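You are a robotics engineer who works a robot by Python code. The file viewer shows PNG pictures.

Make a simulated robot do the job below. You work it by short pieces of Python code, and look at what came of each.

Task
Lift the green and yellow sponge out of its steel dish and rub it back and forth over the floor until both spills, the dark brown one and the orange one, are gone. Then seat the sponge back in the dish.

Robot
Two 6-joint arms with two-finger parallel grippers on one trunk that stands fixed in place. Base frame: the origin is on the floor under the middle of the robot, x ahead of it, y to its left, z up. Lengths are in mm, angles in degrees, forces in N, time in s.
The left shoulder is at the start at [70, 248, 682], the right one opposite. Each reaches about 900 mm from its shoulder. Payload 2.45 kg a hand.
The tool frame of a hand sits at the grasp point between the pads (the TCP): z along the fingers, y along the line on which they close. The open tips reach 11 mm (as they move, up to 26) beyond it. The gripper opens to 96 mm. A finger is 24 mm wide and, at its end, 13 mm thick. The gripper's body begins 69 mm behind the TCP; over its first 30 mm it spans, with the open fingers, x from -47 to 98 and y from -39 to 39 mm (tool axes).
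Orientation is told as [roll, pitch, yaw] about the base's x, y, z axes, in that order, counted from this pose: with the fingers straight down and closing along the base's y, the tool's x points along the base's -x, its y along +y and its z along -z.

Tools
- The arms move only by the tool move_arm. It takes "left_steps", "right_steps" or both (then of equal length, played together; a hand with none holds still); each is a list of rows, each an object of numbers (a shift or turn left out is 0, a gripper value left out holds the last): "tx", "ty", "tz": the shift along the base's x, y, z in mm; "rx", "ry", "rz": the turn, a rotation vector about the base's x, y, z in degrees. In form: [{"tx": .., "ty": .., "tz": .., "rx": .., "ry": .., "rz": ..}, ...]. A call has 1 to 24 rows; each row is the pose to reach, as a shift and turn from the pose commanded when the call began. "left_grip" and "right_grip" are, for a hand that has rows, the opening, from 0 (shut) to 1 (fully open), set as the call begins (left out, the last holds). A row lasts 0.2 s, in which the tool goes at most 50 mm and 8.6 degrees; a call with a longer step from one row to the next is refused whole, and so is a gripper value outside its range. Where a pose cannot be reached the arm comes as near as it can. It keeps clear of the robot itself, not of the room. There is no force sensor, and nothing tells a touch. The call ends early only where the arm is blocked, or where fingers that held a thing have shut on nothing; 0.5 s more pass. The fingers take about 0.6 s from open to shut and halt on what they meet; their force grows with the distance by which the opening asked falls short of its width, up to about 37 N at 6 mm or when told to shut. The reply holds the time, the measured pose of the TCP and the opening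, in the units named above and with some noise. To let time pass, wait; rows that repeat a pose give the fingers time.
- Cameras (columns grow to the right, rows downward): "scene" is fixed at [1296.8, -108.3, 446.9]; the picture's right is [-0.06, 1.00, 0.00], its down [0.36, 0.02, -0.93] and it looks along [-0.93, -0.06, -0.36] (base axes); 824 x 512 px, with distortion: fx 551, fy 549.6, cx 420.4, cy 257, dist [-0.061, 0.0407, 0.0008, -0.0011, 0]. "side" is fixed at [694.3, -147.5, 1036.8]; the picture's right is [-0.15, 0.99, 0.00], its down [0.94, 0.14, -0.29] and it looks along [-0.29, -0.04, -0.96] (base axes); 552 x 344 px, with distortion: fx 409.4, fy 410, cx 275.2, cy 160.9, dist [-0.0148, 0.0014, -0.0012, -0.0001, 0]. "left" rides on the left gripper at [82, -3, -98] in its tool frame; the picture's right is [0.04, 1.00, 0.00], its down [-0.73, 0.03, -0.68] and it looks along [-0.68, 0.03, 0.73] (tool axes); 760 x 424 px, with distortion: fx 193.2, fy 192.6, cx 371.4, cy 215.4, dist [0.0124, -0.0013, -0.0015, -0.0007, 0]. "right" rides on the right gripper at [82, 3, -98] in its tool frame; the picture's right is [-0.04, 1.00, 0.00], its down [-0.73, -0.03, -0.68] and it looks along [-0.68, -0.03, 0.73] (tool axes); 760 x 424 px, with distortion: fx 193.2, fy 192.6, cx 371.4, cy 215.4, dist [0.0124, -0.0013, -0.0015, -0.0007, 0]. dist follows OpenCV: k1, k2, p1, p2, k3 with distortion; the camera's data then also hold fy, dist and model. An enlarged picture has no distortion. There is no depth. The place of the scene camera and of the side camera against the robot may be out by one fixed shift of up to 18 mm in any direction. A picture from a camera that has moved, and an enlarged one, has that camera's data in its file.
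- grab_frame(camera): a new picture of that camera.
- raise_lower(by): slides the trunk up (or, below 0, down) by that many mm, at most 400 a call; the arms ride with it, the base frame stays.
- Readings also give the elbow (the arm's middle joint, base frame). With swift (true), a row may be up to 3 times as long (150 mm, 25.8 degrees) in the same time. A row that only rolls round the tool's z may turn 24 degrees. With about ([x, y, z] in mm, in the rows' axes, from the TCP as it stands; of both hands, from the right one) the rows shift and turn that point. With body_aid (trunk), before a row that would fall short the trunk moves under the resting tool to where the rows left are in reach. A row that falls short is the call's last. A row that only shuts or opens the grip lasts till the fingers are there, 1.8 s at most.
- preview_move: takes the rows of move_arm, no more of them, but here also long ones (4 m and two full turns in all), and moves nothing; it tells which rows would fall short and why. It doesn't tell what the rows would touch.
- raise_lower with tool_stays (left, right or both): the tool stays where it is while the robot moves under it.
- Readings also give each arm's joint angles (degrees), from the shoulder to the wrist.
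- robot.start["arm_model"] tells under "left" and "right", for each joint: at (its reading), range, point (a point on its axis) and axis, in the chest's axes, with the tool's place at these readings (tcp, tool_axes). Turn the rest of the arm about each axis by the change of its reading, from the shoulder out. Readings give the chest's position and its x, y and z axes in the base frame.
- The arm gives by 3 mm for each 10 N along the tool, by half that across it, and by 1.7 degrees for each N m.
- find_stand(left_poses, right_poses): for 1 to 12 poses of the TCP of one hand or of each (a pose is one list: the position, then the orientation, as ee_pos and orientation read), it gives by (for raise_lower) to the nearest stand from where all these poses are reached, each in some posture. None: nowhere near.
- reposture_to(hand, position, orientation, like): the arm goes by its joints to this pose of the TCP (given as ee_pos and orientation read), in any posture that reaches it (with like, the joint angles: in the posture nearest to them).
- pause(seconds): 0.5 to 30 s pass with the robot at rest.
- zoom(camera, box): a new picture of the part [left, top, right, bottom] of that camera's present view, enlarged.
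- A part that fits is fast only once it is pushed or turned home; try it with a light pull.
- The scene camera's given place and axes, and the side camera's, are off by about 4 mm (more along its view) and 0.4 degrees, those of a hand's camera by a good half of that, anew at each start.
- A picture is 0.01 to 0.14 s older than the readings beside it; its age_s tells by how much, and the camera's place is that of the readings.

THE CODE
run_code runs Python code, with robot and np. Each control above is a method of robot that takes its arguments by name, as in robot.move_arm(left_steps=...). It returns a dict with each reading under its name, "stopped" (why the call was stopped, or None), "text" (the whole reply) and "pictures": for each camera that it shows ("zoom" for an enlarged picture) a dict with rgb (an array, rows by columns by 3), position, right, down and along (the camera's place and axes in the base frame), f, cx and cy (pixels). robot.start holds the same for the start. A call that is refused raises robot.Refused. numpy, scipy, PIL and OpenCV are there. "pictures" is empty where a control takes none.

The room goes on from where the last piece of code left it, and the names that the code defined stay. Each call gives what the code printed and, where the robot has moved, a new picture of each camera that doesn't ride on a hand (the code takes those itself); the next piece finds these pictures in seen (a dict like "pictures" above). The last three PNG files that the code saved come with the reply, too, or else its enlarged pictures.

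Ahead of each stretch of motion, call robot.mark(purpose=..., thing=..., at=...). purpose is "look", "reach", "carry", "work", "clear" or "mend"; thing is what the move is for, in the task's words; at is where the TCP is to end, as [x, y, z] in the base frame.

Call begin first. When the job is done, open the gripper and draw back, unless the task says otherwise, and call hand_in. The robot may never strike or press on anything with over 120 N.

Request:
begin()

```text
The code runs in /workdir/runs/start0.
time_s: 0.0
left_ee_pos: [562.9, 247.7, 291.8]
left_orientation: [0.1, 0.0, -0.1]
left_gripper_width: 96.1
left_joint angles: [110.7, 0.0, 0.0, 92.1, 0.0, -18.4, 0.0]
left_elbow: [432.1, 246.1, 781.1]
right_ee_pos: [258.4, -386.4, 318.6]
right_orientation: [0.2, 0.1, 0.0]
right_gripper_width: 95.8
right_joint angles: [131.7, 75.5, 0.0, 143.7, 51.8, 54.7, -107.2]
right_elbow: [158.9, -613.3, 721.2]
trunk travel left (down, up): [-166.0, 674.0]
chest position: [2.4, 0.0, 681.4]
chest axes: [[1.0, 0.0, -0.0032], [0.0, 1.0, 0.0013], [0.0032, -0.0013, 1.0]]
at 0 s; pictures: scene, side
```

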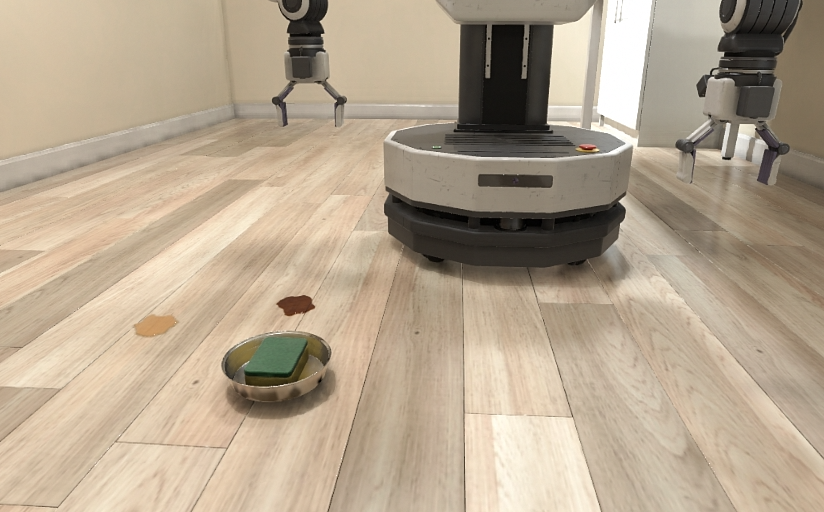

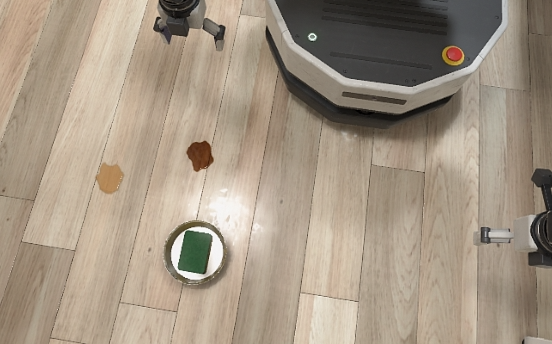

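```python
import json
from PIL import Image
s=robot.start
print(s.keys())
print(s['text'])
for k,p in s['pictures'].items():
    print(k,{a:b for a,b in p.items() if a!='rgb'})
print(s['arm_model'])
z1=robot.zoom(camera='scene',box=[205,305,350,415])
z2=robot.zoom(camera='side',box=[150,210,240,296])
for z in (z1,z2):
    p=z['pictures']['zoom']; print({a:b for a,b in p.items() if a!='rgb'},p['rgb'].shape)
```

```text
dict_keys(['stopped', 'text', 'time_s', 'left_ee_pos', 'left_orientation', 'left_gripper_width', 'left_joint angles', 'left_elbow', 'right_ee_pos', 'right_orientation', 'right_gripper_width', 'right_joint angles', 'right_elbow', 'trunk travel left (down, up)', 'chest position', 'chest axes', 'pictures', 'arm_model'])
time_s: 0.0
left_ee_pos: [562.9, 247.7, 291.8]
left_orientation: [0.1, 0.0, -0.1]
left_gripper_width: 96.1
left_joint angles: [110.7, 0.0, 0.0, 92.1, 0.0, -18.4, 0.0]
left_elbow: [432.1, 246.1, 781.1]
right_ee_pos: [258.4, -386.4, 318.6]
right_orientation: [0.2, 0.1, 0.0]
right_gripper_width: 95.8
right_joint angles: [131.7, 75.5, 0.0, 143.7, 51.8, 54.7, -107.2]
right_elbow: [158.9, -613.3, 721.2]
trunk travel left (down, up): [-166.0, 674.0]
chest position: [2.4, 0.0, 681.4]
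chest axes: [[1.0, 0.0, -0.0032], [0.0, 1.0, 0.0013], [0.0032, -0.0013, 1.0]]
scene {'position': array([1296.8, -108.3,  446.9]), 'right': array([-0.0618,  0.9981,  0.    ]), 'down': array([ 0.3589,  0.0222, -0.9331]), 'along': array([-0.9313, -0.0577, -0.3596]), 'f': 551.0, 'cx': 420.4, 'cy': 257.0, 'fy': 549.6, 'dist': array([-0.061 ,  0.0407,  0.0008, -0.0011,  0.    ]), 'model': 'radial', 'age_s': 0.11}
right {'position': array([ 176. , -385.7,  416. ]), 'right': array([3.880e-02, 9.993e-01, 2.000e-04]), 'down': array([ 0.7358, -0.0287,  0.6765]), 'along': array([ 0.6761, -0.0261, -0.7363]), 'f': 193.2, 'cx': 371.4, 'cy': 215.4, 'fy': 192.6, 'dist': array([ 0.0124, -0.0013, -0.0015, -0.0007,  0.    ]), 'model': 'radial', 'age_s': 0.023}
left {'position': array([479.9, 245.5, 390.4]), 'right': array([-0.0403,  0.9992,  0.    ]), 'down': array([0.7335, 0.0295, 0.679 ]), 'along': array([ 0.6785,  0.0274, -0.7341]), 'f': 193.2, 'cx': 371.4, 'cy': 215.4, 'fy': 192.6, 'dist': array([ 0.0124, -0.0013, -0.0015, -0.0007,  0.    ]), 'model': 'radial', 'age_s': 0.029}
side {'position': array([ 694.3, -147.5, 1036.8]), 'right': array([-0.1515,  0.9885,  0.    ]), 'down': array([ 0.9449,  0.1448, -0.2938]), 'along': array([-0.2904, -0.0445, -0.9559]), 'f': 409.4, 'cx': 275.2, 'cy': 160.9, 'fy': 410.0, 'dist': array([-0.0148,  0.0014, -0.0012, -0.0001,  0.    ]), 'model': 'radial', 'age_s': 0.095}
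{'left': {'at': [110.65, 0.03, 0.0, 92.05, -0.01, -18.37, -0.02], 'range': [[-66.0, 170.0], [-23.0, 147.0], [0.0, 0.0], [2.0, 144.0], [-164.0, 164.0], [-115.0, 115.0], [-172.0, 172.0]], 'point': [[67.8, 176.8, 0.2], [67.8, 249.1, 0.1], [173.2, 249.2, 40.2], [430.0, 249.5, 104.9], [491.4, 249.4, 20.6], [559.6, 249.1, -179.8], [560.0, 249.0, -234.8]], 'axis': [[0.0, -1.0, 0.0013], [-0.3557, 0.0012, 0.9346], [0.0, 0.0, 0.0], [-0.0005, 1.0, -0.0015], [-0.322, 0.0013, 0.9467], [0.0003, -1.0, 0.0015], [-0.0073, 0.0014, 1.0]], 'slides': [False, False, False, False, False, False, False], 'tcp': [561.1, 248.8, -386.4], 'tool_axes': [[-1.0, 0.0, -0.0073], [0.0, 1.0, -0.0014], [0.0073, -0.0014, -1.0]]}, 'right': {'at': [131.65, 75.47, 0.0, 143.67, 51.84, 54.74, -107.21], 'range': [[-66.0, 170.0], [-23.0, 147.0], [0.0, 0.0], [2.0, 144.0], [-164.0, 164.0], [-115.0, 115.0], [-172.0, 172.0]], 'point': [[67.8, -175.0, 0.7], [67.8, -247.3, 0.8], [88.9, -356.4, 19.8], [158.7, -611.1, 41.1], [203.1, -551.3, -31.9], [254.9, -386.4, -154.1], [255.2, -386.5, -209.1]], 'axis': [[0.0, -1.0, 0.0013], [0.6671, -0.001, -0.745], [0.0, 0.0, 0.0], [0.7212, 0.2517, 0.6454], [0.2447, 0.7791, -0.5772], [-0.9552, 0.2959, -0.0055], [0.0053, -0.0016, -1.0]], 'slides': [False, False, False, False, False, False, False], 'tcp': [256.0, -386.7, -360.7], 'tool_axes': [[-1.0, 0.0001, -0.0053], [0.0001, 1.0, -0.0016], [0.0053, -0.0016, -1.0]]}}
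{'position': array([1296.8, -108.3,  446.9]), 'right': array([-0.0618,  0.9981,  0.    ]), 'down': array([ 0.3589,  0.0222, -0.9331]), 'along': array([-0.9313, -0.0577, -0.3596]), 'f': 2515.8, 'cx': 1069.7, 'cy': -220.1, 'age_s': 0.11} (511, 824, 3)
{'position': array([ 694.3, -147.5, 1036.8]), 'right': array([-0.1515,  0.9885,  0.    ]), 'down': array([ 0.9449,  0.1448, -0.2938]), 'along': array([-0.2904, -0.0445, -0.9559]), 'f': 1642.1, 'cx': 598.7, 'cy': -197.1, 'age_s': 0.095} (347, 552, 3)
at 0 s; pictures: 002_zoom.png, 003_zoom.png
```

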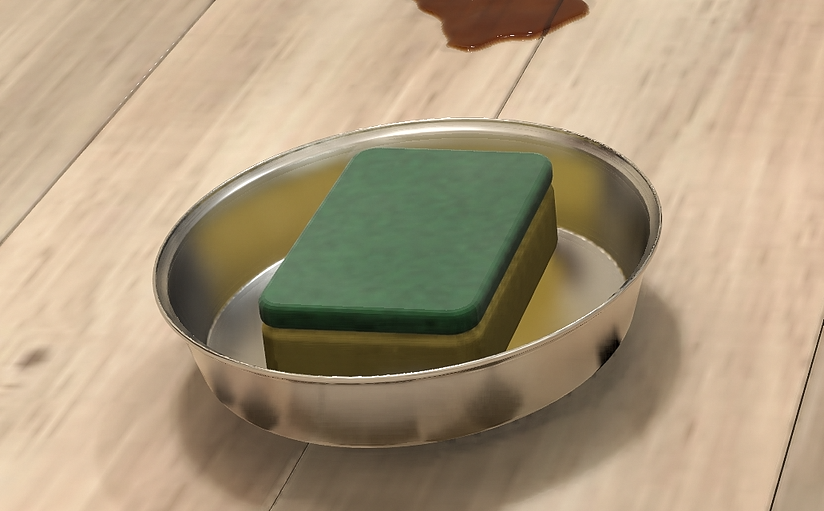

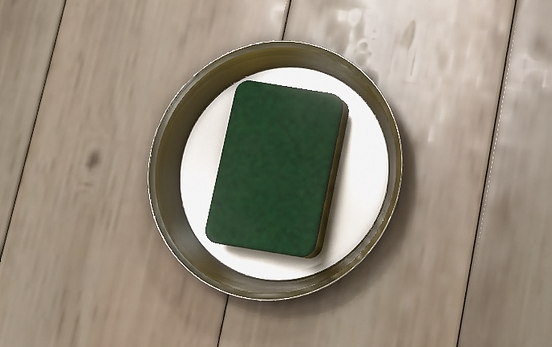

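```python
import cv2
def ray(p,uv):
    uv=np.array(uv,float).reshape(-1,1,2)
    K=np.array([[p['f'],0,p['cx']],[0,p.get('fy',p['f']),p['cy']],[0,0,1]])
    n=cv2.undistortPoints(uv,K,np.array(p.get('dist',np.zeros(5)),float)).reshape(-1,2)
    d=n[:,:1]*p['right']+n[:,1:]*p['down']+p['along']
    return d/np.linalg.norm(d,axis=1,keepdims=True)
def onz(p,uv,z=0):
    d=ray(p,uv); t=(z-p['position'][2])/d[:,2]
    return p['position']+d*t[:,None]
def proj(p,X):
    X=np.array(X,float).reshape(-1,3)-p['position']
    c=np.stack([X@p['right'],X@p['down'],X@p['along']],1)
    K=np.array([[p['f'],0,p['cx']],[0,p.get('fy',p['f']),p['cy']],[0,0,1]])
    uv,_=cv2.projectPoints(c,np.zeros(3),np.zeros(3),K,np.array(p.get('dist',np.zeros(5)),float))
    return uv.reshape(-1,2)
def tri(obs):
    A=np.zeros((3,3));b=np.zeros(3);L=[]
    for p,uv in obs:
        d=ray(p,uv)[0];M=np.eye(3)-np.outer(d,d);A+=M;b+=M@p['position'];L.append((M,p['position']))
    X=np.linalg.solve(A,b)
    return X,[np.linalg.norm(M@(X-o)) for M,o in L]
np.set_printoptions(precision=1,suppress=True)
P1=z1['pictures']['zoom'];P2=z2['pictures']['zoom']
for a,b in [((358,147),(238,79)),((552,153),(347,96)),((478,313),(314,259)),((254,303),(203,241))]:
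    print(tri([(P1,a),(P2,b)]))
print('knot',tri([(P1,(34,357)),(P2,(94,160))]))
sc=s['pictures']['scene'];sd=s['pictures']['side']
print('brown',tri([(sc,(296,304)),(sd,(200,155))]),onz(sc,(296,304)),onz(sd,(200,155)))
print('orange',tri([(sc,(156,325)),(sd,(110,177))]),onz(sc,(156,325)),onz(sd,(110,177)))
Image.fromarray(s['pictures']['right']['rgb']).resize((1520,848),Image.LANCZOS).save('r0.png')
Image.fromarray(s['pictures']['left']['rgb']).resize((1520,848),Image.LANCZOS).save('l0.png')
```

```text
(array([ 597.3, -381.8,   44.3]), [np.float64(0.01888437194385274), np.float64(0.018884371943862863)])
(array([ 597.7, -316.5,   44.5]), [np.float64(1.6007925677795383), np.float64(1.6007925677794264)])
(array([ 692.7, -315.1,   46.4]), [np.float64(0.05844127038024271), np.float64(0.058441270380072824)])
(array([ 692.5, -380.7,   47. ]), [np.float64(0.32777402476191525), np.float64(0.32777402476199646)])
knot (array([ 655.3, -469.5,    0. ]), [np.float64(0.11141971206484798), np.float64(0.1114197120648979)])
brown (array([ 393.1, -396. ,   -1.2]), [np.float64(0.4664586550387998), np.float64(0.4664586550389443)]) [[ 395.5 -394.7    0. ]] [[ 393.5 -396.1    0. ]]
orange (array([ 488.1, -618.1,   -2.7]), [np.float64(0.6302278320808731), np.float64(0.6302278320809629)]) [[ 493.  -614.3    0. ]] [[ 488.8 -617.5    0. ]]
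at 0 s; pictures: r0.png, l0.png
```

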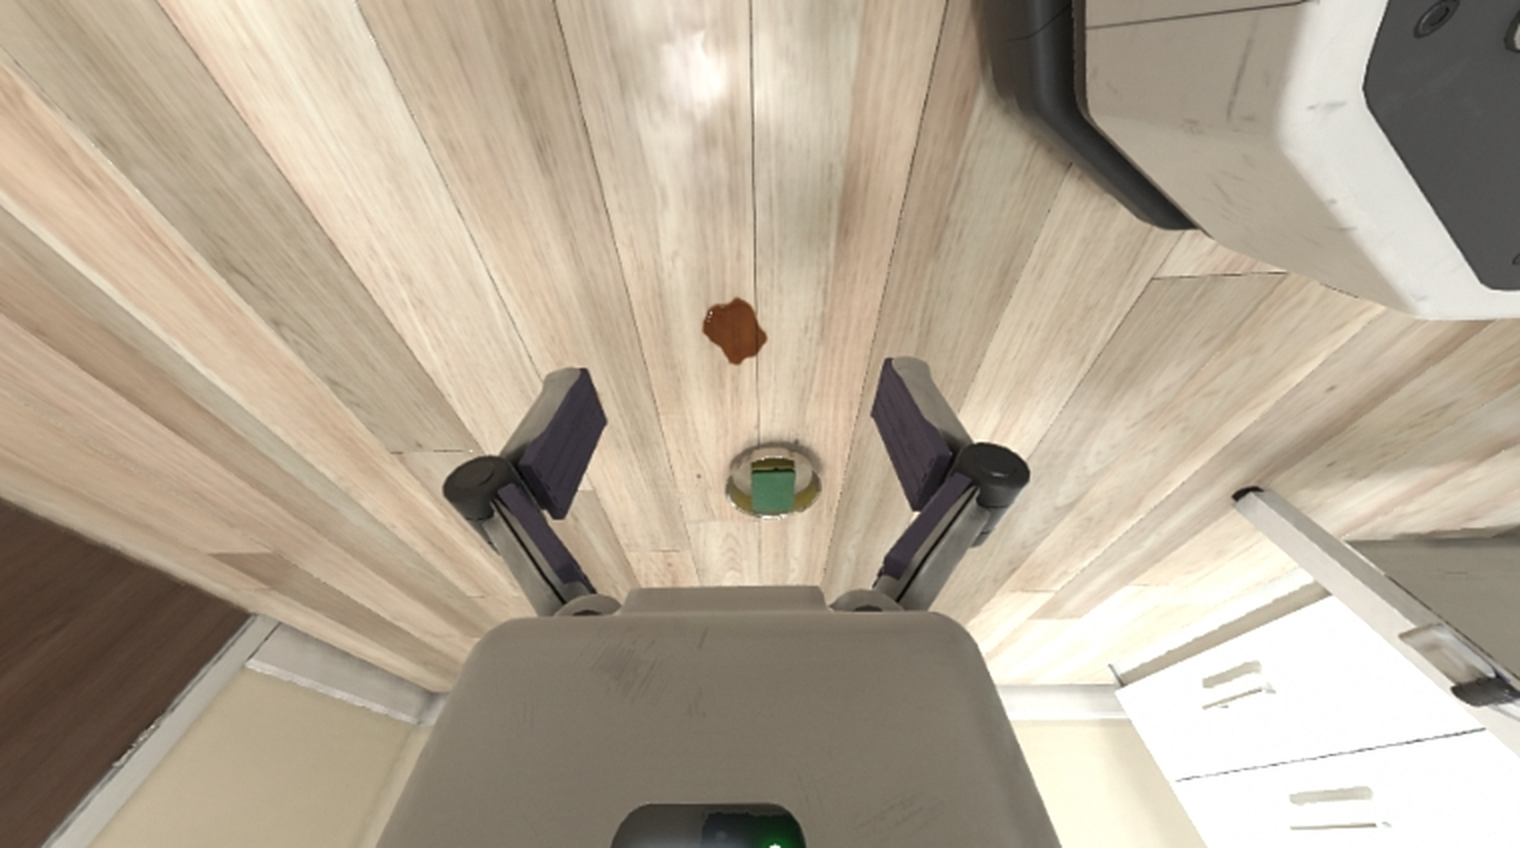

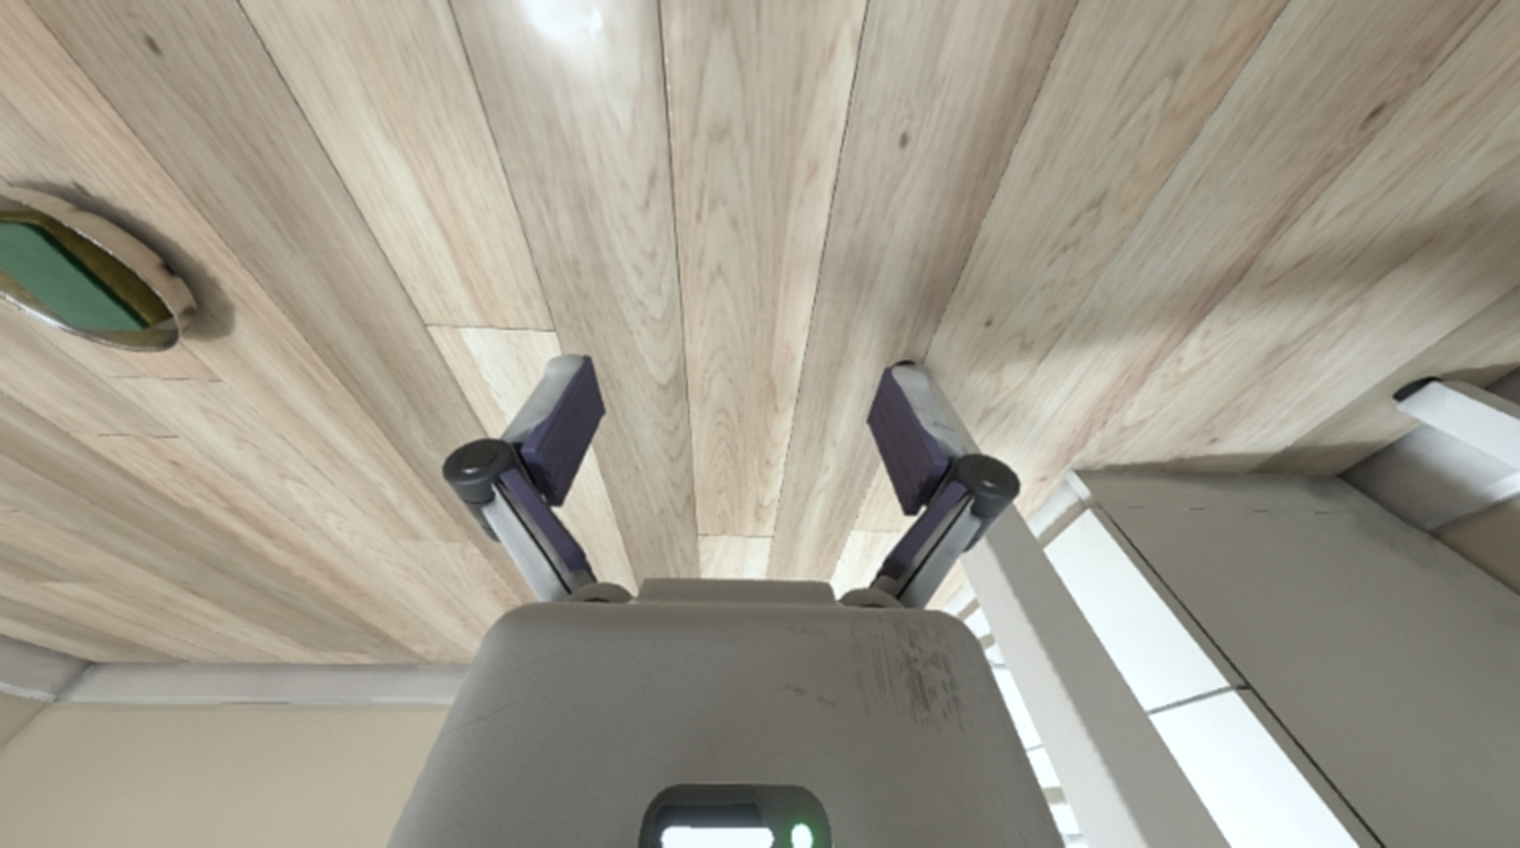

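```python
R0=s['pictures']['right'];L0=s['pictures']['left']
print('brown',onz(R0,(735/2-.25,330/2-.25)),'knot',onz(R0,(698/2-.25,476/2-.25)))
z3=robot.zoom(camera='right',box=[335,210,435,270]);P3=z3['pictures']['zoom']
z4=robot.zoom(camera='side',box=[80,115,240,215]);P4=z4['pictures']['zoom']
z5=robot.zoom(camera='right',box=[315,135,420,195]);P5=z5['pictures']['zoom']
from scipy.optimize import least_squares
rim1=[(154,275),(165,240),(200,200),(260,163),(340,133),(420,119),(480,118),(560,127),(620,156),(655,190),(662,220),(648,265),(600,308),(520,350),(440,371),(360,379),(280,374),(210,354),(170,322)]
rim2=[(148,178),(158,122),(190,78),(235,49),(280,41),(330,51),(375,85),(398,130),(403,168),(390,222),(355,268),(310,293),(270,300),(220,291),(178,259),(155,220)]
def fitcirc(obs,x0):
    def r(x):
        return np.concatenate([np.linalg.norm(onz(p,uv,x[2])[:,:2]-x[:2],axis=1)-x[3] for p,uv in obs])
    o=least_squares(r,x0);return o.x,np.std(o.fun)
print(fitcirc([(P1,rim1),(P2,rim2)],[645,-348,35,75]))
poses=[[645,-348,30,0,0,0],[645,-348,130,0,0,0],[340,-396,25,0,0,0],[450,-396,25,0,0,0],[430,-618,25,0,0,0],[550,-618,25,0,0,0]]
print(robot.find_stand(right_poses=poses)['text'])
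```

```text
brown [[ 395.5 -403.9    0. ]] knot [[ 654.7 -478.4    0. ]]
(array([ 644.8, -349.4,   41.1,   75.3]), np.float64(0.5184660613002587))
by: None
at 0 s; pictures: scene, side, 004_zoom.png, 005_zoom.png, 006_zoom.png
```

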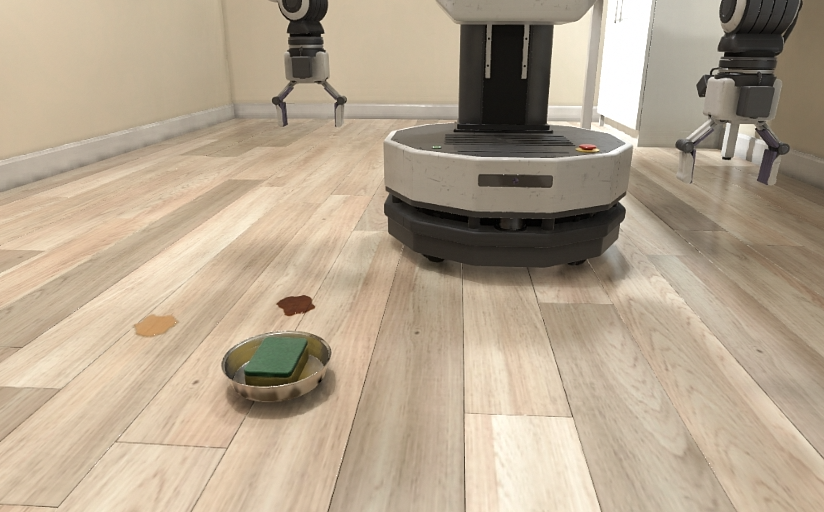

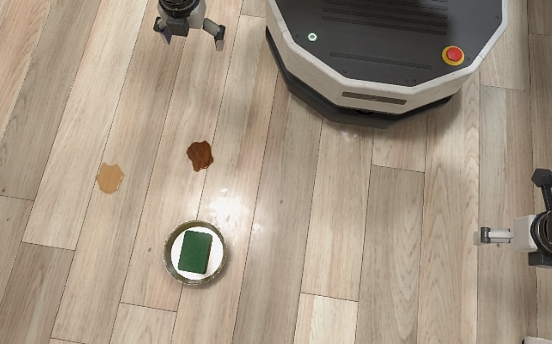

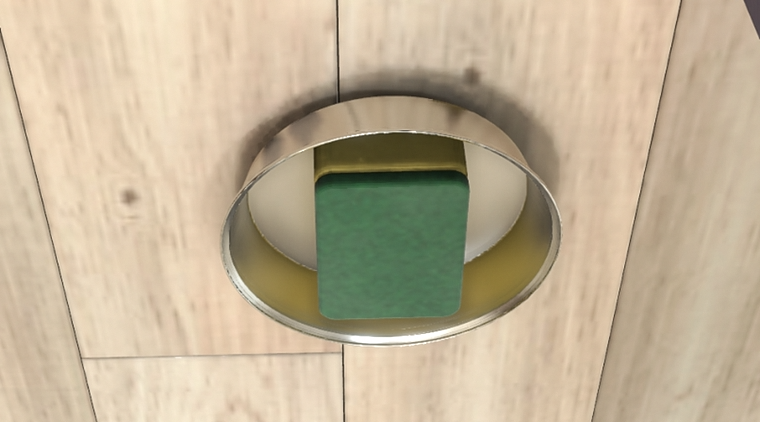

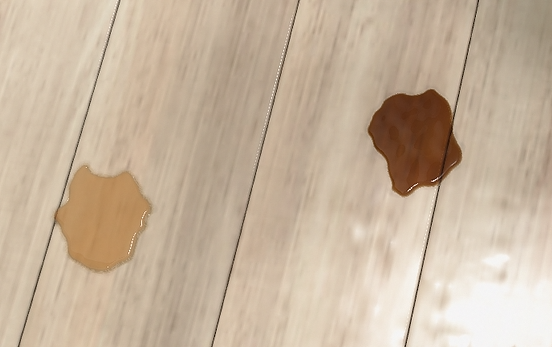

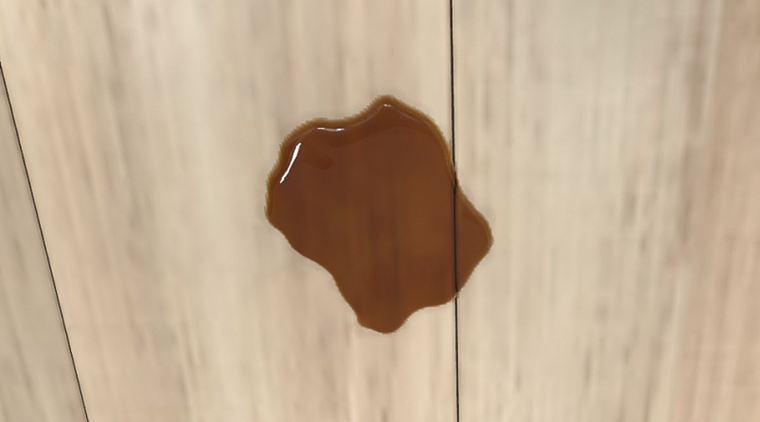

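```python
for p in poses:
    print(p,robot.find_stand(right_poses=[p])['text'])
from scipy.spatial.transform import Rotation as Rot
am=s['arm_model']['right']
def fk(q,am=am):
    R=np.eye(3);t=np.zeros(3);pts=[]
    for i in range(7):
        a=np.array(am['axis'][i]);p=np.array(am['point'][i])
        pts.append(R@p+t)
        if np.linalg.norm(a)<.5: continue
        Ri=Rot.from_rotvec(a/np.linalg.norm(a)*np.radians(q[i]-am['at'][i])).as_matrix()
        t=t+R@(p-Ri@p);R=R@Ri
    return R@np.array(am['tcp'])+t,R@np.array(am['tool_axes']).T,np.array(pts)
RD=np.diag([-1.,1,-1])
def ori(o): return Rot.from_euler('xyz',o,degrees=True).as_matrix()@RD
idx=[0,1,3,4,5,6]
lo=np.array([am['range'][i][0] for i in idx]);hi=np.array([am['range'][i][1] for i in idx])
def ik(pos,o,chz,q0=None):
    q0=np.array(am['at'] if q0 is None else q0,float)
    T=ori(o);P=np.array(pos)-np.array([2.4,0,chz])
    def r(x):
        q=np.zeros(7);q[idx]=x
        p,R,_=fk(q)
        return np.r_[p-P,300*Rot.from_matrix(R@T.T).as_rotvec()]
    o_=least_squares(r,np.clip(q0[idx],lo+.01,hi-.01),bounds=(lo,hi))
    q=np.zeros(7);q[idx]=o_.x
    return q,np.linalg.norm(o_.fun)
for chz in (681,600,560,516):
    print(chz)
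    for p in poses:
        print(p,*ik(p[:3],p[3:],chz,[70,15,0,60,30,20,-30]))
rim3=[(221,245),(228,210),(250,180),(300,148),(360,132),(400,130),(450,136),(500,155),(545,190),(562,232),(552,272),(515,312),(460,338),(400,347),(340,341),(280,319),(240,288)]
print(fitcirc([(P3,rim3)],[645,-348,35,75]))
for z in (30,35,41):
    X=onz(P3,rim3,z);o=least_squares(lambda x:np.linalg.norm(X[:,:2]-x[:2],axis=1)-x[2],[645,-350,75]);print(z,o.x)
    print(onz(P3,[(315,181),(469,179),(461,317),(318,320)],z+4))
```

```text
[645, -348, 30, 0, 0, 0] by: None
[645, -348, 130, 0, 0, 0] by: -100.0
[340, -396, 25, 0, 0, 0] by: 0.0
[450, -396, 25, 0, 0, 0] by: -100.0
[430, -618, 25, 0, 0, 0] by: -100.0
[550, -618, 25, 0, 0, 0] by: None
681
[645, -348, 30, 0, 0, 0] [ 56.2   7.8   0.   10.4   6.1 -43.  -10.7] 38.86692684192646
[645, -348, 130, 0, 0, 0] [ 73.4   8.8   0.   31.8   3.8 -42.  -11.3] 4.890665689071962e-13
[340, -396, 25, 0, 0, 0] [ 71.   20.3   0.   86.3 -25.2  15.3   5.1] 5.2999297639415e-13
[450, -396, 25, 0, 0, 0] [ 71.2  16.4   0.   67.3  47.   -7.2 -62.3] 5.402647310284888e-13
[430, -618, 25, 0, 0, 0] [ 51.3  33.4   0.   23.8  34.2 -37.7 -55.5] 7.152415141002945e-13
[550, -618, 25, 0, 0, 0] [ 51.1  29.1   0.   10.4  24.9 -42.3 -40.9] 57.6301288891356
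600
[645, -348, 30, 0, 0, 0] [ 66.3   8.5   0.   19.3   4.7 -47.5 -11. ] 5.961619344724149e-12
[645, -348, 130, 0, 0, 0] [ 89.9   9.9   0.   54.2   0.1 -35.9 -10. ] 1.6197430345683026e-11
[340, -396, 25, 0, 0, 0] [ 84.3  26.    0.  102.6  -8.2  17.7 -18. ] 2.9537937783882317e-13
[450, -396, 25, 0, 0, 0] [ 85.3  20.    0.   85.   64.4  -1.8 -84.3] 7.67111012389175e-14
[430, -618, 25, 0, 0, 0] [ 76.1  40.3   0.   56.7  21.9 -24.4 -59.5] 1.7591062664448563e-12
[550, -618, 25, 0, 0, 0] [ 57.4  31.5   0.   10.4  20.6 -51.4 -40.1] 17.234506653979373
560
[645, -348, 30, 0, 0, 0] [ 78.6   9.1   0.   39.8   2.9 -39.2 -11.2] 5.363094131142108e-13
[645, -348, 130, 0, 0, 0] [ 96.2  10.4   0.   60.7  -1.9 -35.7  -8.8] 2.0021906298801034e-12
[340, -396, 25, 0, 0, 0] [ 91.   29.4   0.  109.4   1.7  18.3 -31. ] 7.672901405404014e-13
[450, -396, 25, 0, 0, 0] [  91.9   22.     0.    91.9   92.6    0.7 -114.6] 2.1548941989219017e-12
[430, -618, 25, 0, 0, 0] [ 85.4  44.    0.   65.4   8.4 -21.7 -51.7] 1.1573018339104994e-13
[550, -618, 25, 0, 0, 0] [ 61.3  32.6   0.   11.1  18.2 -55.7 -39.9] 1.905865988524832e-12
516
[645, -348, 30, 0, 0, 0] [ 87.2   9.7   0.   51.1   0.9 -36.4 -10.4] 4.634702643568824e-13
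[645, -348, 130, 0, 0, 0] [102.6  10.9   0.   66.1  -3.9 -36.5  -7.5] 5.022214205966231e-13
[340, -396, 25, 0, 0, 0] [ 98.8  33.8   0.  116.1  15.2  19.2 -47.8] 4.1360908882208824e-13
[450, -396, 25, 0, 0, 0] [ 99.2  24.3   0.   98.5 -89.4  -3.8  65.3] 8.827131741665912e-12
[430, -618, 25, 0, 0, 0] [ 95.5  48.3   0.   73.1 -11.7 -21.1 -37.3] 4.930015951295049e-13
[550, -618, 25, 0, 0, 0] [ 79.9  35.4   0.   38.1   8.3 -44.1 -41. ] 5.256936765748389e-13
(array([ 176. , -385.7,  416. ,    0. ]), np.float64(4.3539467685539666e-07))
30 [ 660.8 -356.1   76.7]
[[ 609.8 -389.5   34. ]
 [ 611.1 -324.3   34. ]
 [ 709.2 -322.8   34. ]
 [ 709.  -390.5   34. ]]
35 [ 654.6 -356.5   75.7]
[[ 604.1 -389.5   39. ]
 [ 605.4 -325.1   39. ]
 [ 702.3 -323.6   39. ]
 [ 702.  -390.4   39. ]]
41 [ 647.  -356.9   74.5]
[[ 597.3 -389.4   45. ]
 [ 598.5 -326.    45. ]
 [ 693.9 -324.6   45. ]
 [ 693.6 -390.3   45. ]]
at 0 s; pictures: scene, side
```

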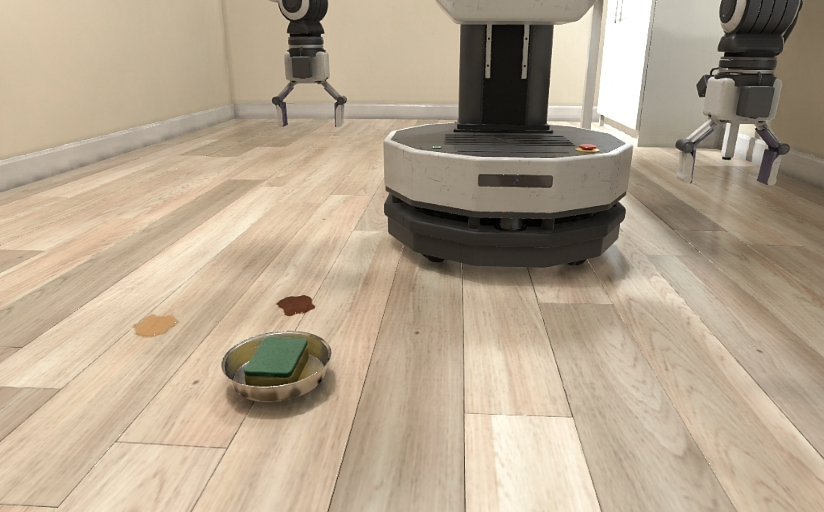

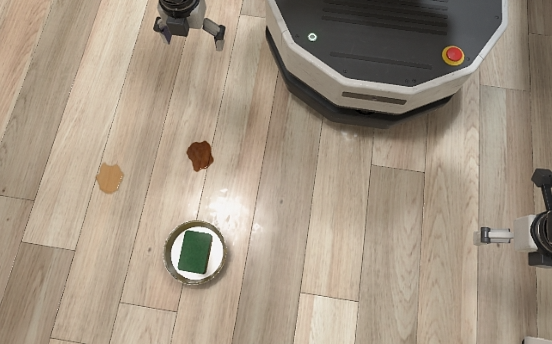

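```python
for chz in (600,560,530):
  for tilt in (15,20,25,30):
    print('chest',chz,'tilt',tilt)
    q=np.array(am['at'])
    way=[([258,-386,318-681+chz],0),([625,-357,130],tilt),([645,-357,36],tilt),([645,-357,110],tilt),([489,-570,60],tilt),([489,-680,33],tilt),([489,-570,33],tilt),([395,-460,33],tilt),([395,-350,33],tilt),([645,-357,110],tilt)]
    for (a,ta),(b,tb) in zip(way[:-1],way[1:]):
        m=999;e_=0
        for u in np.linspace(0,1,12)[1:]:
            q,e=ik(np.array(a)*(1-u)+np.array(b)*u,[0,-(ta*(1-u)+tb*u),0],chz,q);m=min(m,abs(q[5]));e_=max(e,e_)
        print('  ',b,q,round(m,1),round(e_,1))
print(ori([0,-25,0]))
im=P4['rgb'].astype(np.uint8);hsv=cv2.cvtColor(im,cv2.COLOR_RGB2HSV)
m=(hsv[...,1]>95).astype(np.uint8)
cs,_=cv2.findContours(m,cv2.RETR_EXTERNAL,cv2.CHAIN_APPROX_NONE)
spills=[]
for c in cs:
    if cv2.contourArea(c)>500:
        X=onz(P4,c.reshape(-1,2));spills.append(X);print(X.min(0),X.max(0),X.mean(0))
hsv=cv2.cvtColor(P5['rgb'].astype(np.uint8),cv2.COLOR_RGB2HSV)
cs,_=cv2.findContours((hsv[...,1]>110).astype(np.uint8),cv2.RETR_EXTERNAL,cv2.CHAIN_APPROX_NONE)
for c in cs:
    if cv2.contourArea(c)>5000:
        X=onz(P5,c.reshape(-1,2));print('hand',X.min(0),X.max(0),X.mean(0))
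```

```text
35.6    0.    91.6  136.6  -21.7 -172. ] 13.6 25.0
   [395, -350, 33] [  82.9   20.5    0.    98.9  152.4  -28.2 -172. ] 22.2 42.0
   [645, -357, 110] [ 91.5  12.    0.   67.4  16.5 -10.  -28. ] 2.9 36.6
chest 600 tilt 20
   [625, -357, 130] [ 96.6  13.7   0.   79.8 -49.9   4.2  36.5] 4.2 0.0
   [645, -357, 36] [  79.4   11.     0.    56.5 -122.1    6.6  112.8] 4.2 0.0
   [645, -357, 110] [  92.    12.5    0.    71.5 -107.1    4.    95.2] 4.0 0.0
   [489, -570, 60] [ 85.7  40.9   0.   73.8 -81.2  15.7  42.5] 4.6 0.0
   [489, -680, 33] [  65.9   42.6    0.    38.6 -117.5   32.    88.1] 16.4 0.0
   [489, -570, 33] [ 80.   38.4   0.   68.4 -82.1  18.2  47.2] 18.2 0.0
   [395, -460, 33] [ 83.5  35.8   0.   98.1 -28.4  33.2  -8.5] 18.3 0.0
   [395, -350, 33] [ 82.4  18.8   0.  106.6 -12.6  43.3  -7.6] 34.3 0.0
   [645, -357, 110] [  92.    12.5    0.    71.5 -107.1    4.    95.2] 4.0 0.0
chest 600 tilt 25
   [625, -357, 130] [ 96.5  14.2   0.   82.9 -23.   11.6   9. ] 11.6 0.0
   [645, -357, 36] [ 79.7  11.3   0.   60.2 -53.6   8.1  44. ] 8.1 0.0
   [645, -357, 110] [ 92.1  13.    0.   74.9 -35.9   8.6  23.6] 8.3 0.0
   [489, -570, 60] [ 85.   41.8   0.   75.6 -66.8  21.2  27.5] 10.4 0.0
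   [489, -680, 33] [  65.9   43.4    0.    41.6 -104.    32.3   74.6] 21.4 0.0
   [489, -570, 33] [ 79.2  39.1   0.   70.2 -68.   23.4  32.8] 23.4 0.0
   [395, -460, 33] [ 81.7  36.3   0.   98.8 -29.9  40.6  -7.9] 24.1 0.0
   [395, -350, 33] [ 80.5  19.1   0.  107.3 -13.8  50.9  -7.1] 41.6 0.0
   [645, -357, 110] [ 92.1  13.    0.   74.9 -35.9   8.6  23.6] 8.6 0.0
chest 600 tilt 30
   [625, -357, 130] [ 96.   14.7   0.   85.4 -18.1  19.4   3.7] 19.4 0.0
   [645, -357, 36] [ 79.4  11.6   0.   63.  -30.7  14.9  21. ] 14.9 0.0
   [645, -357, 110] [ 91.8  13.4   0.   77.6 -23.2  16.2  10.6] 15.1 0.0
   [489, -570, 60] [ 83.7  42.5   0.   76.8 -59.2  27.6  19.7] 17.9 0.0
   [489, -680, 33] [ 65.1  43.9   0.   43.4 -91.7  34.5  63. ] 27.6 0.0
   [489, -570, 33] [ 77.9  39.6   0.   71.3 -59.9  29.6  24.7] 29.4 0.0
   [395, -460, 33] [ 79.5  36.4   0.   99.1 -31.3  47.8  -7.2] 30.6 0.0
   [395, -350, 33] [ 78.3  19.1   0.  107.5 -14.9  58.2  -6.6] 48.9 0.0
   [645, -357, 110] [ 91.8  13.4   0.   77.6 -23.2  16.2  10.6] 16.2 0.0
chest 560 tilt 15
   [625, -357, 130] [ 102.8   13.1    0.    83.5  159.     3.6 -172. ] 1.8 12.2
   [645, -357, 36] [  87.4    9.4    0.    66.1  163.3    5.  -172. ] 3.4 26.7
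   [645, -357, 110] [  98.7   11.4    0.    77.   160.9    5.6 -172. ] 4.8 26.0
   [489, -570, 60] [  94.4   43.4    0.    78.4   61.2   -8.2 -103.9] 0.4 19.2
   [489, -680, 33] [ 76.9  45.2   0.   47.4  43.  -29.2 -80.8] 9.6 0.0
   [489, -570, 33] [  88.7   40.9    0.    73.9   70.3  -11.2 -109.7] 11.2 0.0
   [395, -460, 33] [  90.5   40.1    0.    95.6  131.9  -16.7 -172. ] 9.5 38.4
   [395, -350, 33] [  89.    23.     0.   103.4  150.   -25.2 -172. ] 17.3 54.7
   [645, -357, 110] [ 97.7  12.8   0.   73.5   9.7  -9.8 -22.3] 1.7 48.3
chest 560 tilt 20
   [625, -357, 130] [102.6  14.6   0.   85.1 -43.3   2.7  28.8] 2.7 0.0
   [645, -357, 36] [  86.5   11.8    0.    65.4 -110.6    5.    99.8] 2.9 0.0
   [645, -357, 110] [  98.3   13.3    0.    77.4 -116.     3.   103. ] 3.0 0.0
   [489, -570, 60] [ 94.3  44.9   0.   80.7 -80.6  11.1  36.6] 3.2 0.0
   [489, -680, 33] [  77.5   46.4    0.    50.8 -122.8   27.5   84.4] 11.7 0.0
   [489, -570, 33] [ 88.5  42.2   0.   76.2 -80.9  14.4  40.5] 14.4 0.0
   [395, -460, 33] [ 91.1  40.7   0.  105.  -23.7  31.5 -18.7] 14.5 0.0
   [395, -350, 33] [ 88.7  21.4   0.  113.5 -11.   43.8 -12.1] 32.8 0.0
   [645, -357, 110] [  98.3   13.3    0.    77.4 -116.     3.   103. ] 3.0 0.0
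chest 560 tilt 25
   [625, -357, 130] [102.6  15.2   0.   88.2 -18.1  10.5   3. ] 10.5 0.0
   [645, -357, 36] [ 86.6  12.2   0.   68.8 -42.1   8.7  31. ] 8.7 0.0
   [645, -357, 110] [ 98.4  13.9   0.   80.8 -30.3   7.8  16.8] 7.8 0.0
   [489, -570, 60] [ 93.7  46.2   0.   82.6 -64.2  16.8  19.1] 9.5 0.0
   [489, -680, 33] [  77.4   47.4    0.    53.2 -108.1   28.2   69.5] 17.0 0.0
   [489, -570, 33] [ 87.8  43.2   0.   78.  -66.1  19.9  24.9] 19.9 0.0
   [395, -460, 33] [ 89.3  41.5   0.  105.9 -27.2  38.7 -16.7] 20.7 0.0
   [395, -350, 33] [ 86.7  21.8   0.  114.4 -13.   51.5 -11.2] 40.0 0.0
   [645, -357, 110] [ 98.4  13.9   0.   80.8 -30.3   7.8  16.8] 7.8 0.0
chest 560 tilt 30
   [625, -357, 130] [102.1  15.8   0.   90.8 -15.3  18.5  -0.5] 18.5 0.0
   [645, -357, 36] [ 86.3  12.5   0.   71.5 -26.1  16.   14.7] 16.0 0.0
   [645, -357, 110] [ 98.1  14.3   0.   83.6 -20.2  15.6   6.2] 15.6 0.0
   [489, -570, 60] [ 92.6  47.1   0.   83.8 -57.6  23.5  11.6] 17.3 0.0
   [489, -680, 33] [ 76.5  48.1   0.   54.8 -95.1  30.9  56.9] 23.4 0.0
   [489, -570, 33] [ 86.6  43.9   0.   79.2 -58.8  26.4  17.2] 26.0 0.0
   [395, -460, 33] [ 87.1  41.8   0.  106.2 -30.1  45.9 -14.9] 27.5 0.0
   [395, -350, 33] [ 84.4  22.    0.  114.8 -14.7  59.1 -10.5] 47.2 0.0
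   [645, -357, 110] [ 98.1  14.3   0.   83.6 -20.2  15.6   6.2] 15.6 0.0
chest 530 tilt 15
   [625, -357, 130] [ 107.1   13.9    0.    86.4  158.2    5.2 -172. ] 3.0 9.9
   [645, -357, 36] [  92.1   10.2    0.    71.   162.3    4.9 -172. ] 4.3 23.7
   [645, -357, 110] [ 103.    12.1    0.    80.4  160.1    6.7 -172. ] 4.9 23.1
   [489, -570, 60] [100.7  46.4   0.   82.9  34.4  -5.3 -80.6] 0.1 16.3
   [489, -680, 33] [ 84.9  48.    0.   54.4  35.1 -26.2 -78.4] 6.9 0.0
   [489, -570, 33] [  95.    43.7    0.    78.9   59.6   -7.9 -102.6] 7.9 0.0
   [395, -460, 33] [  96.1   43.7    0.    98.1  128.3  -12.  -172. ] 5.7 47.9
   [395, -350, 33] [  93.7   24.9    0.   106.3  148.2  -22.  -172. ] 12.7 64.1
   [645, -357, 110] [ 103.    12.1    0.    80.4  160.1    6.7 -172. ] 0.5 56.9
chest 530 tilt 20
   [625, -357, 130] [107.1  15.3   0.   88.4 -38.    1.3  22.8] 1.3 0.0
   [645, -357, 36] [  91.4   12.4    0.    70.8 -107.1    4.1   95.3] 1.5 0.0
   [645, -357, 110] [ 102.7   13.9    0.    81.2 -137.7    2.6  123.9] 2.6 0.0
   [489, -570, 60] [100.8  48.2   0.   85.2 -80.2   6.8  32.4] 2.1 0.0
   [489, -680, 33] [  85.4   49.4    0.    57.5 -130.    24.2   85.9] 7.4 0.0
   [489, -570, 33] [ 94.9  45.2   0.   81.2 -80.6  10.7  36.2] 10.7 0.0
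   [395, -460, 33] [ 97.3  45.    0.  109.7 -18.1  29.8 -28.5] 10.9 0.0
   [395, -350, 33] [ 93.5  23.6   0.  118.4  -9.4  43.7 -15.9] 31.2 0.0
   [645, -357, 110] [ 102.7   13.9    0.    81.2 -137.7    2.6  123.9] 2.6 0.0
chest 530 tilt 25
   [625, -357, 130] [107.1  16.    0.   91.6 -13.7   9.2  -2.3] 9.2 0.0
   [645, -357, 36] [ 91.5  12.9   0.   74.2 -36.5   8.6  24.4] 8.6 0.0
   [645, -357, 110] [102.9  14.5   0.   84.6 -26.3   6.9  12. ] 6.9 0.0
   [489, -570, 60] [100.4  49.7   0.   87.1 -60.   12.7  10.6] 8.4 0.0
   [489, -680, 33] [  85.4   50.6    0.    59.8 -113.9   24.6   69.4] 12.7 0.0
   [489, -570, 33] [ 94.3  46.5   0.   83.  -63.9  16.5  18.4] 16.2 0.0
   [395, -460, 33] [ 95.6  46.    0.  110.6 -23.5  36.5 -25.1] 17.3 0.0
   [395, -350, 33] [ 91.5  24.1   0.  119.4 -12.   51.4 -14.8] 38.1 0.0
   [645, -357, 110] [102.9  14.5   0.   84.6 -26.3   6.9  12. ] 6.9 0.0
chest 530 tilt 30
   [625, -357, 130] [106.7  16.6   0.   94.3 -12.8  17.3  -3.9] 17.3 0.0
   [645, -357, 36] [ 91.2  13.3   0.   76.9 -23.5  16.2  11. ] 16.2 0.0
   [645, -357, 110] [102.6  15.1   0.   87.5 -17.8  14.8   2.9] 14.8 0.0
   [489, -570, 60] [ 99.5  50.9   0.   88.5 -54.5  19.4   3.8] 16.3 0.0
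   [489, -680, 33] [ 84.6  51.6   0.   61.4 -99.7  27.3  55. ] 19.1 0.0
   [489, -570, 33] [ 93.2  47.5   0.   84.3 -57.3  23.1  10.9] 22.3 0.0
   [395, -460, 33] [ 93.4  46.6   0.  111.2 -28.   43.5 -22.3] 24.1 0.0
   [395, -350, 33] [ 89.1  24.4   0.  119.9 -14.3  59.1 -13.8] 45.1 0.0
   [645, -357, 110] [102.6  15.1   0.   87.5 -17.8  14.8   2.9] 14.8 0.0
[[-0.9  0.   0.4]
 [ 0.   1.   0. ]
 [-0.4  0.  -0.9]]
[ 453. -655.    0.] [ 532.6 -583.8    0. ] [ 491.7 -619.5    0. ]
[ 351.5 -433.8    0. ] [ 440.4 -357.3    0. ] [ 392.9 -393.5    0. ]
hand [ 356.7 -441.7    0. ] [ 444.2 -365.7    0. ] [ 396.  -401.4    0. ]
at 0 s; pictures: none, as the robot has not moved
```

```python
def show(r):
    print('t',r['time_s'],'pos',r['right_ee_pos'],'ori',r['right_orientation'],'w',r['right_gripper_width'],'q',r['right_joint angles'],'chest',r['chest position'],'stopped',r['stopped'])
def rows_for(pts,oris=None):
    rows=[]
    for i,p in enumerate(pts):
        d=np.array(p,float)-cmd['p']
        rv=np.zeros(3) if oris is None else Rot.from_matrix(ori(oris[i])@ori(cmd['o']).T).as_rotvec(degrees=True)
        rows.append(dict(zip(('tx','ty','tz','rx','ry','rz'),map(float,np.r_[d,rv]))))
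    return rows
def go(pts,oris=None,grip=None):
    kw={} if grip is None else {'right_grip':grip}
    r=robot.move_arm(right_steps=rows_for(pts,oris),**kw)
    cmd['p']=np.array(pts[-1],float)
    if oris is not None: cmd['o']=np.array(oris[-1],float)
    show(r);print('   cmd',cmd['p'],cmd['o'])
    if r['stopped']: print(r['text'])
    return r
def ease(n):
    u=np.arange(1,n+1)/n
    return u*u*(3-2*u)
def bez(ctrl,n):
    from math import comb
    ctrl=np.array(ctrl,float);k=len(ctrl)-1;t=np.linspace(0,1,400)
    C=sum(comb(k,i)*(t**i*(1-t)**(k-i))[:,None]*ctrl[i] for i in range(k+1))
    L=np.r_[0,np.cumsum(np.linalg.norm(np.diff(C,axis=0),axis=1))]
    return np.stack([np.interp(ease(n)*L[-1],L,C[:,j]) for j in range(3)],1)
robot.mark(purpose='reach',thing='green and yellow sponge',at=[643,-357,37])
r=robot.raise_lower(by=-100);show(r)
cmd={'p':np.array(r['right_ee_pos'],float),'o':np.array(r['right_orientation'],float)}
pts=bez([cmd['p'],[600,-360,205],[636,-357,100]],14)
oris=[cmd['o']*(1-u)+np.array([0,-30,0.5])*u for u in ease(14)]
pv=robot.preview_move(right_steps=rows_for(pts,oris));print(pv['text'])
```

```text
t 1.8 pos [258.8, -388.0, 217.5] ori [0.2, 0.1, 0.0] w 95.8 q [131.8, 75.5, 0.0, 143.6, 52.1, 54.7, -107.4] chest [1.9, -2.1, 581.4] stopped None
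every row is in reach
at 2 s; pictures: scene, side
```

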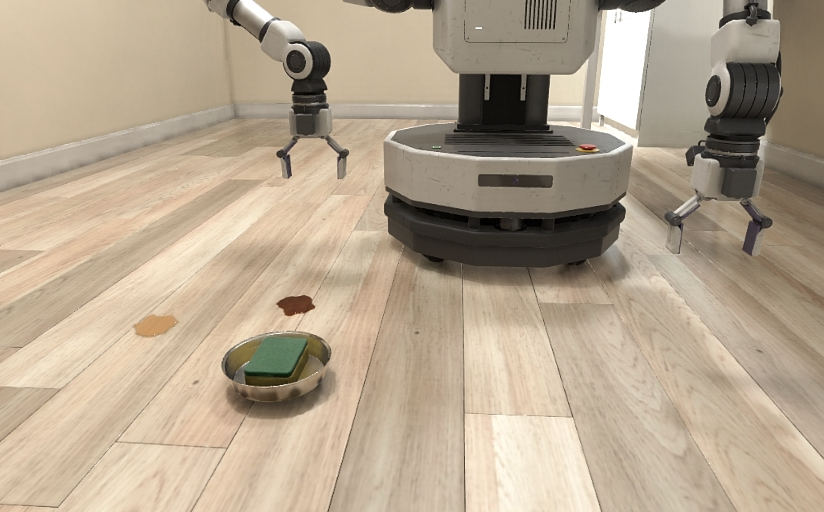

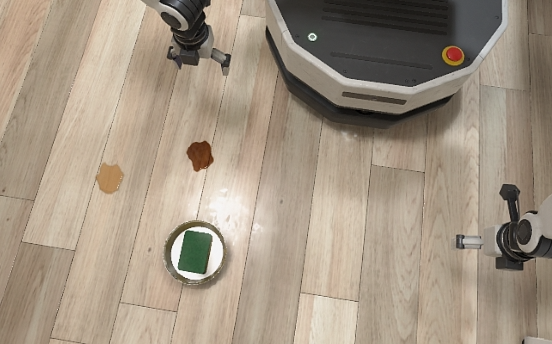

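```python
R1=robot.grab_frame(camera='right')['pictures']['right']
r=go(pts,oris,grip=0.86)
R2=robot.grab_frame(camera='right')['pictures']['right']
Image.fromarray(R2['rgb']).resize((1520,848),Image.LANCZOS).save('r2.png')
uv=proj(R2,[[570,-357,41],[645,-435,41],[645,-280,41],[722,-357,41],[580,-357,0]]);print(uv)
P6=robot.zoom(camera='right',box=[250,20,490,200])['pictures']['zoom']
Image.fromarray(P6['rgb']).save('p6.png')
P7=robot.zoom(camera='scene',box=[180,250,380,415])['pictures']['zoom']
Image.fromarray(P7['rgb']).save('p7.png')
```

```text
t 5.9 pos [635.0, -356.1, 102.5] ori [0.0, -29.8, 0.5] w 82.9 q [94.9, 13.9, 0.0, 82.4, -20.1, 17.9, 6.2] chest [2.5, -0.0, 581.6] stopped None
   cmd [ 636. -357.  100.] [  0.  -30.    0.5]
[[362.7  19.8]
 [272.8 141.8]
 [466.2 135.2]
 [371.7 182.9]
 [363.4  -7.4]]
at 6 s; pictures: scene, side, r2.png, p6.png, p7.png
```

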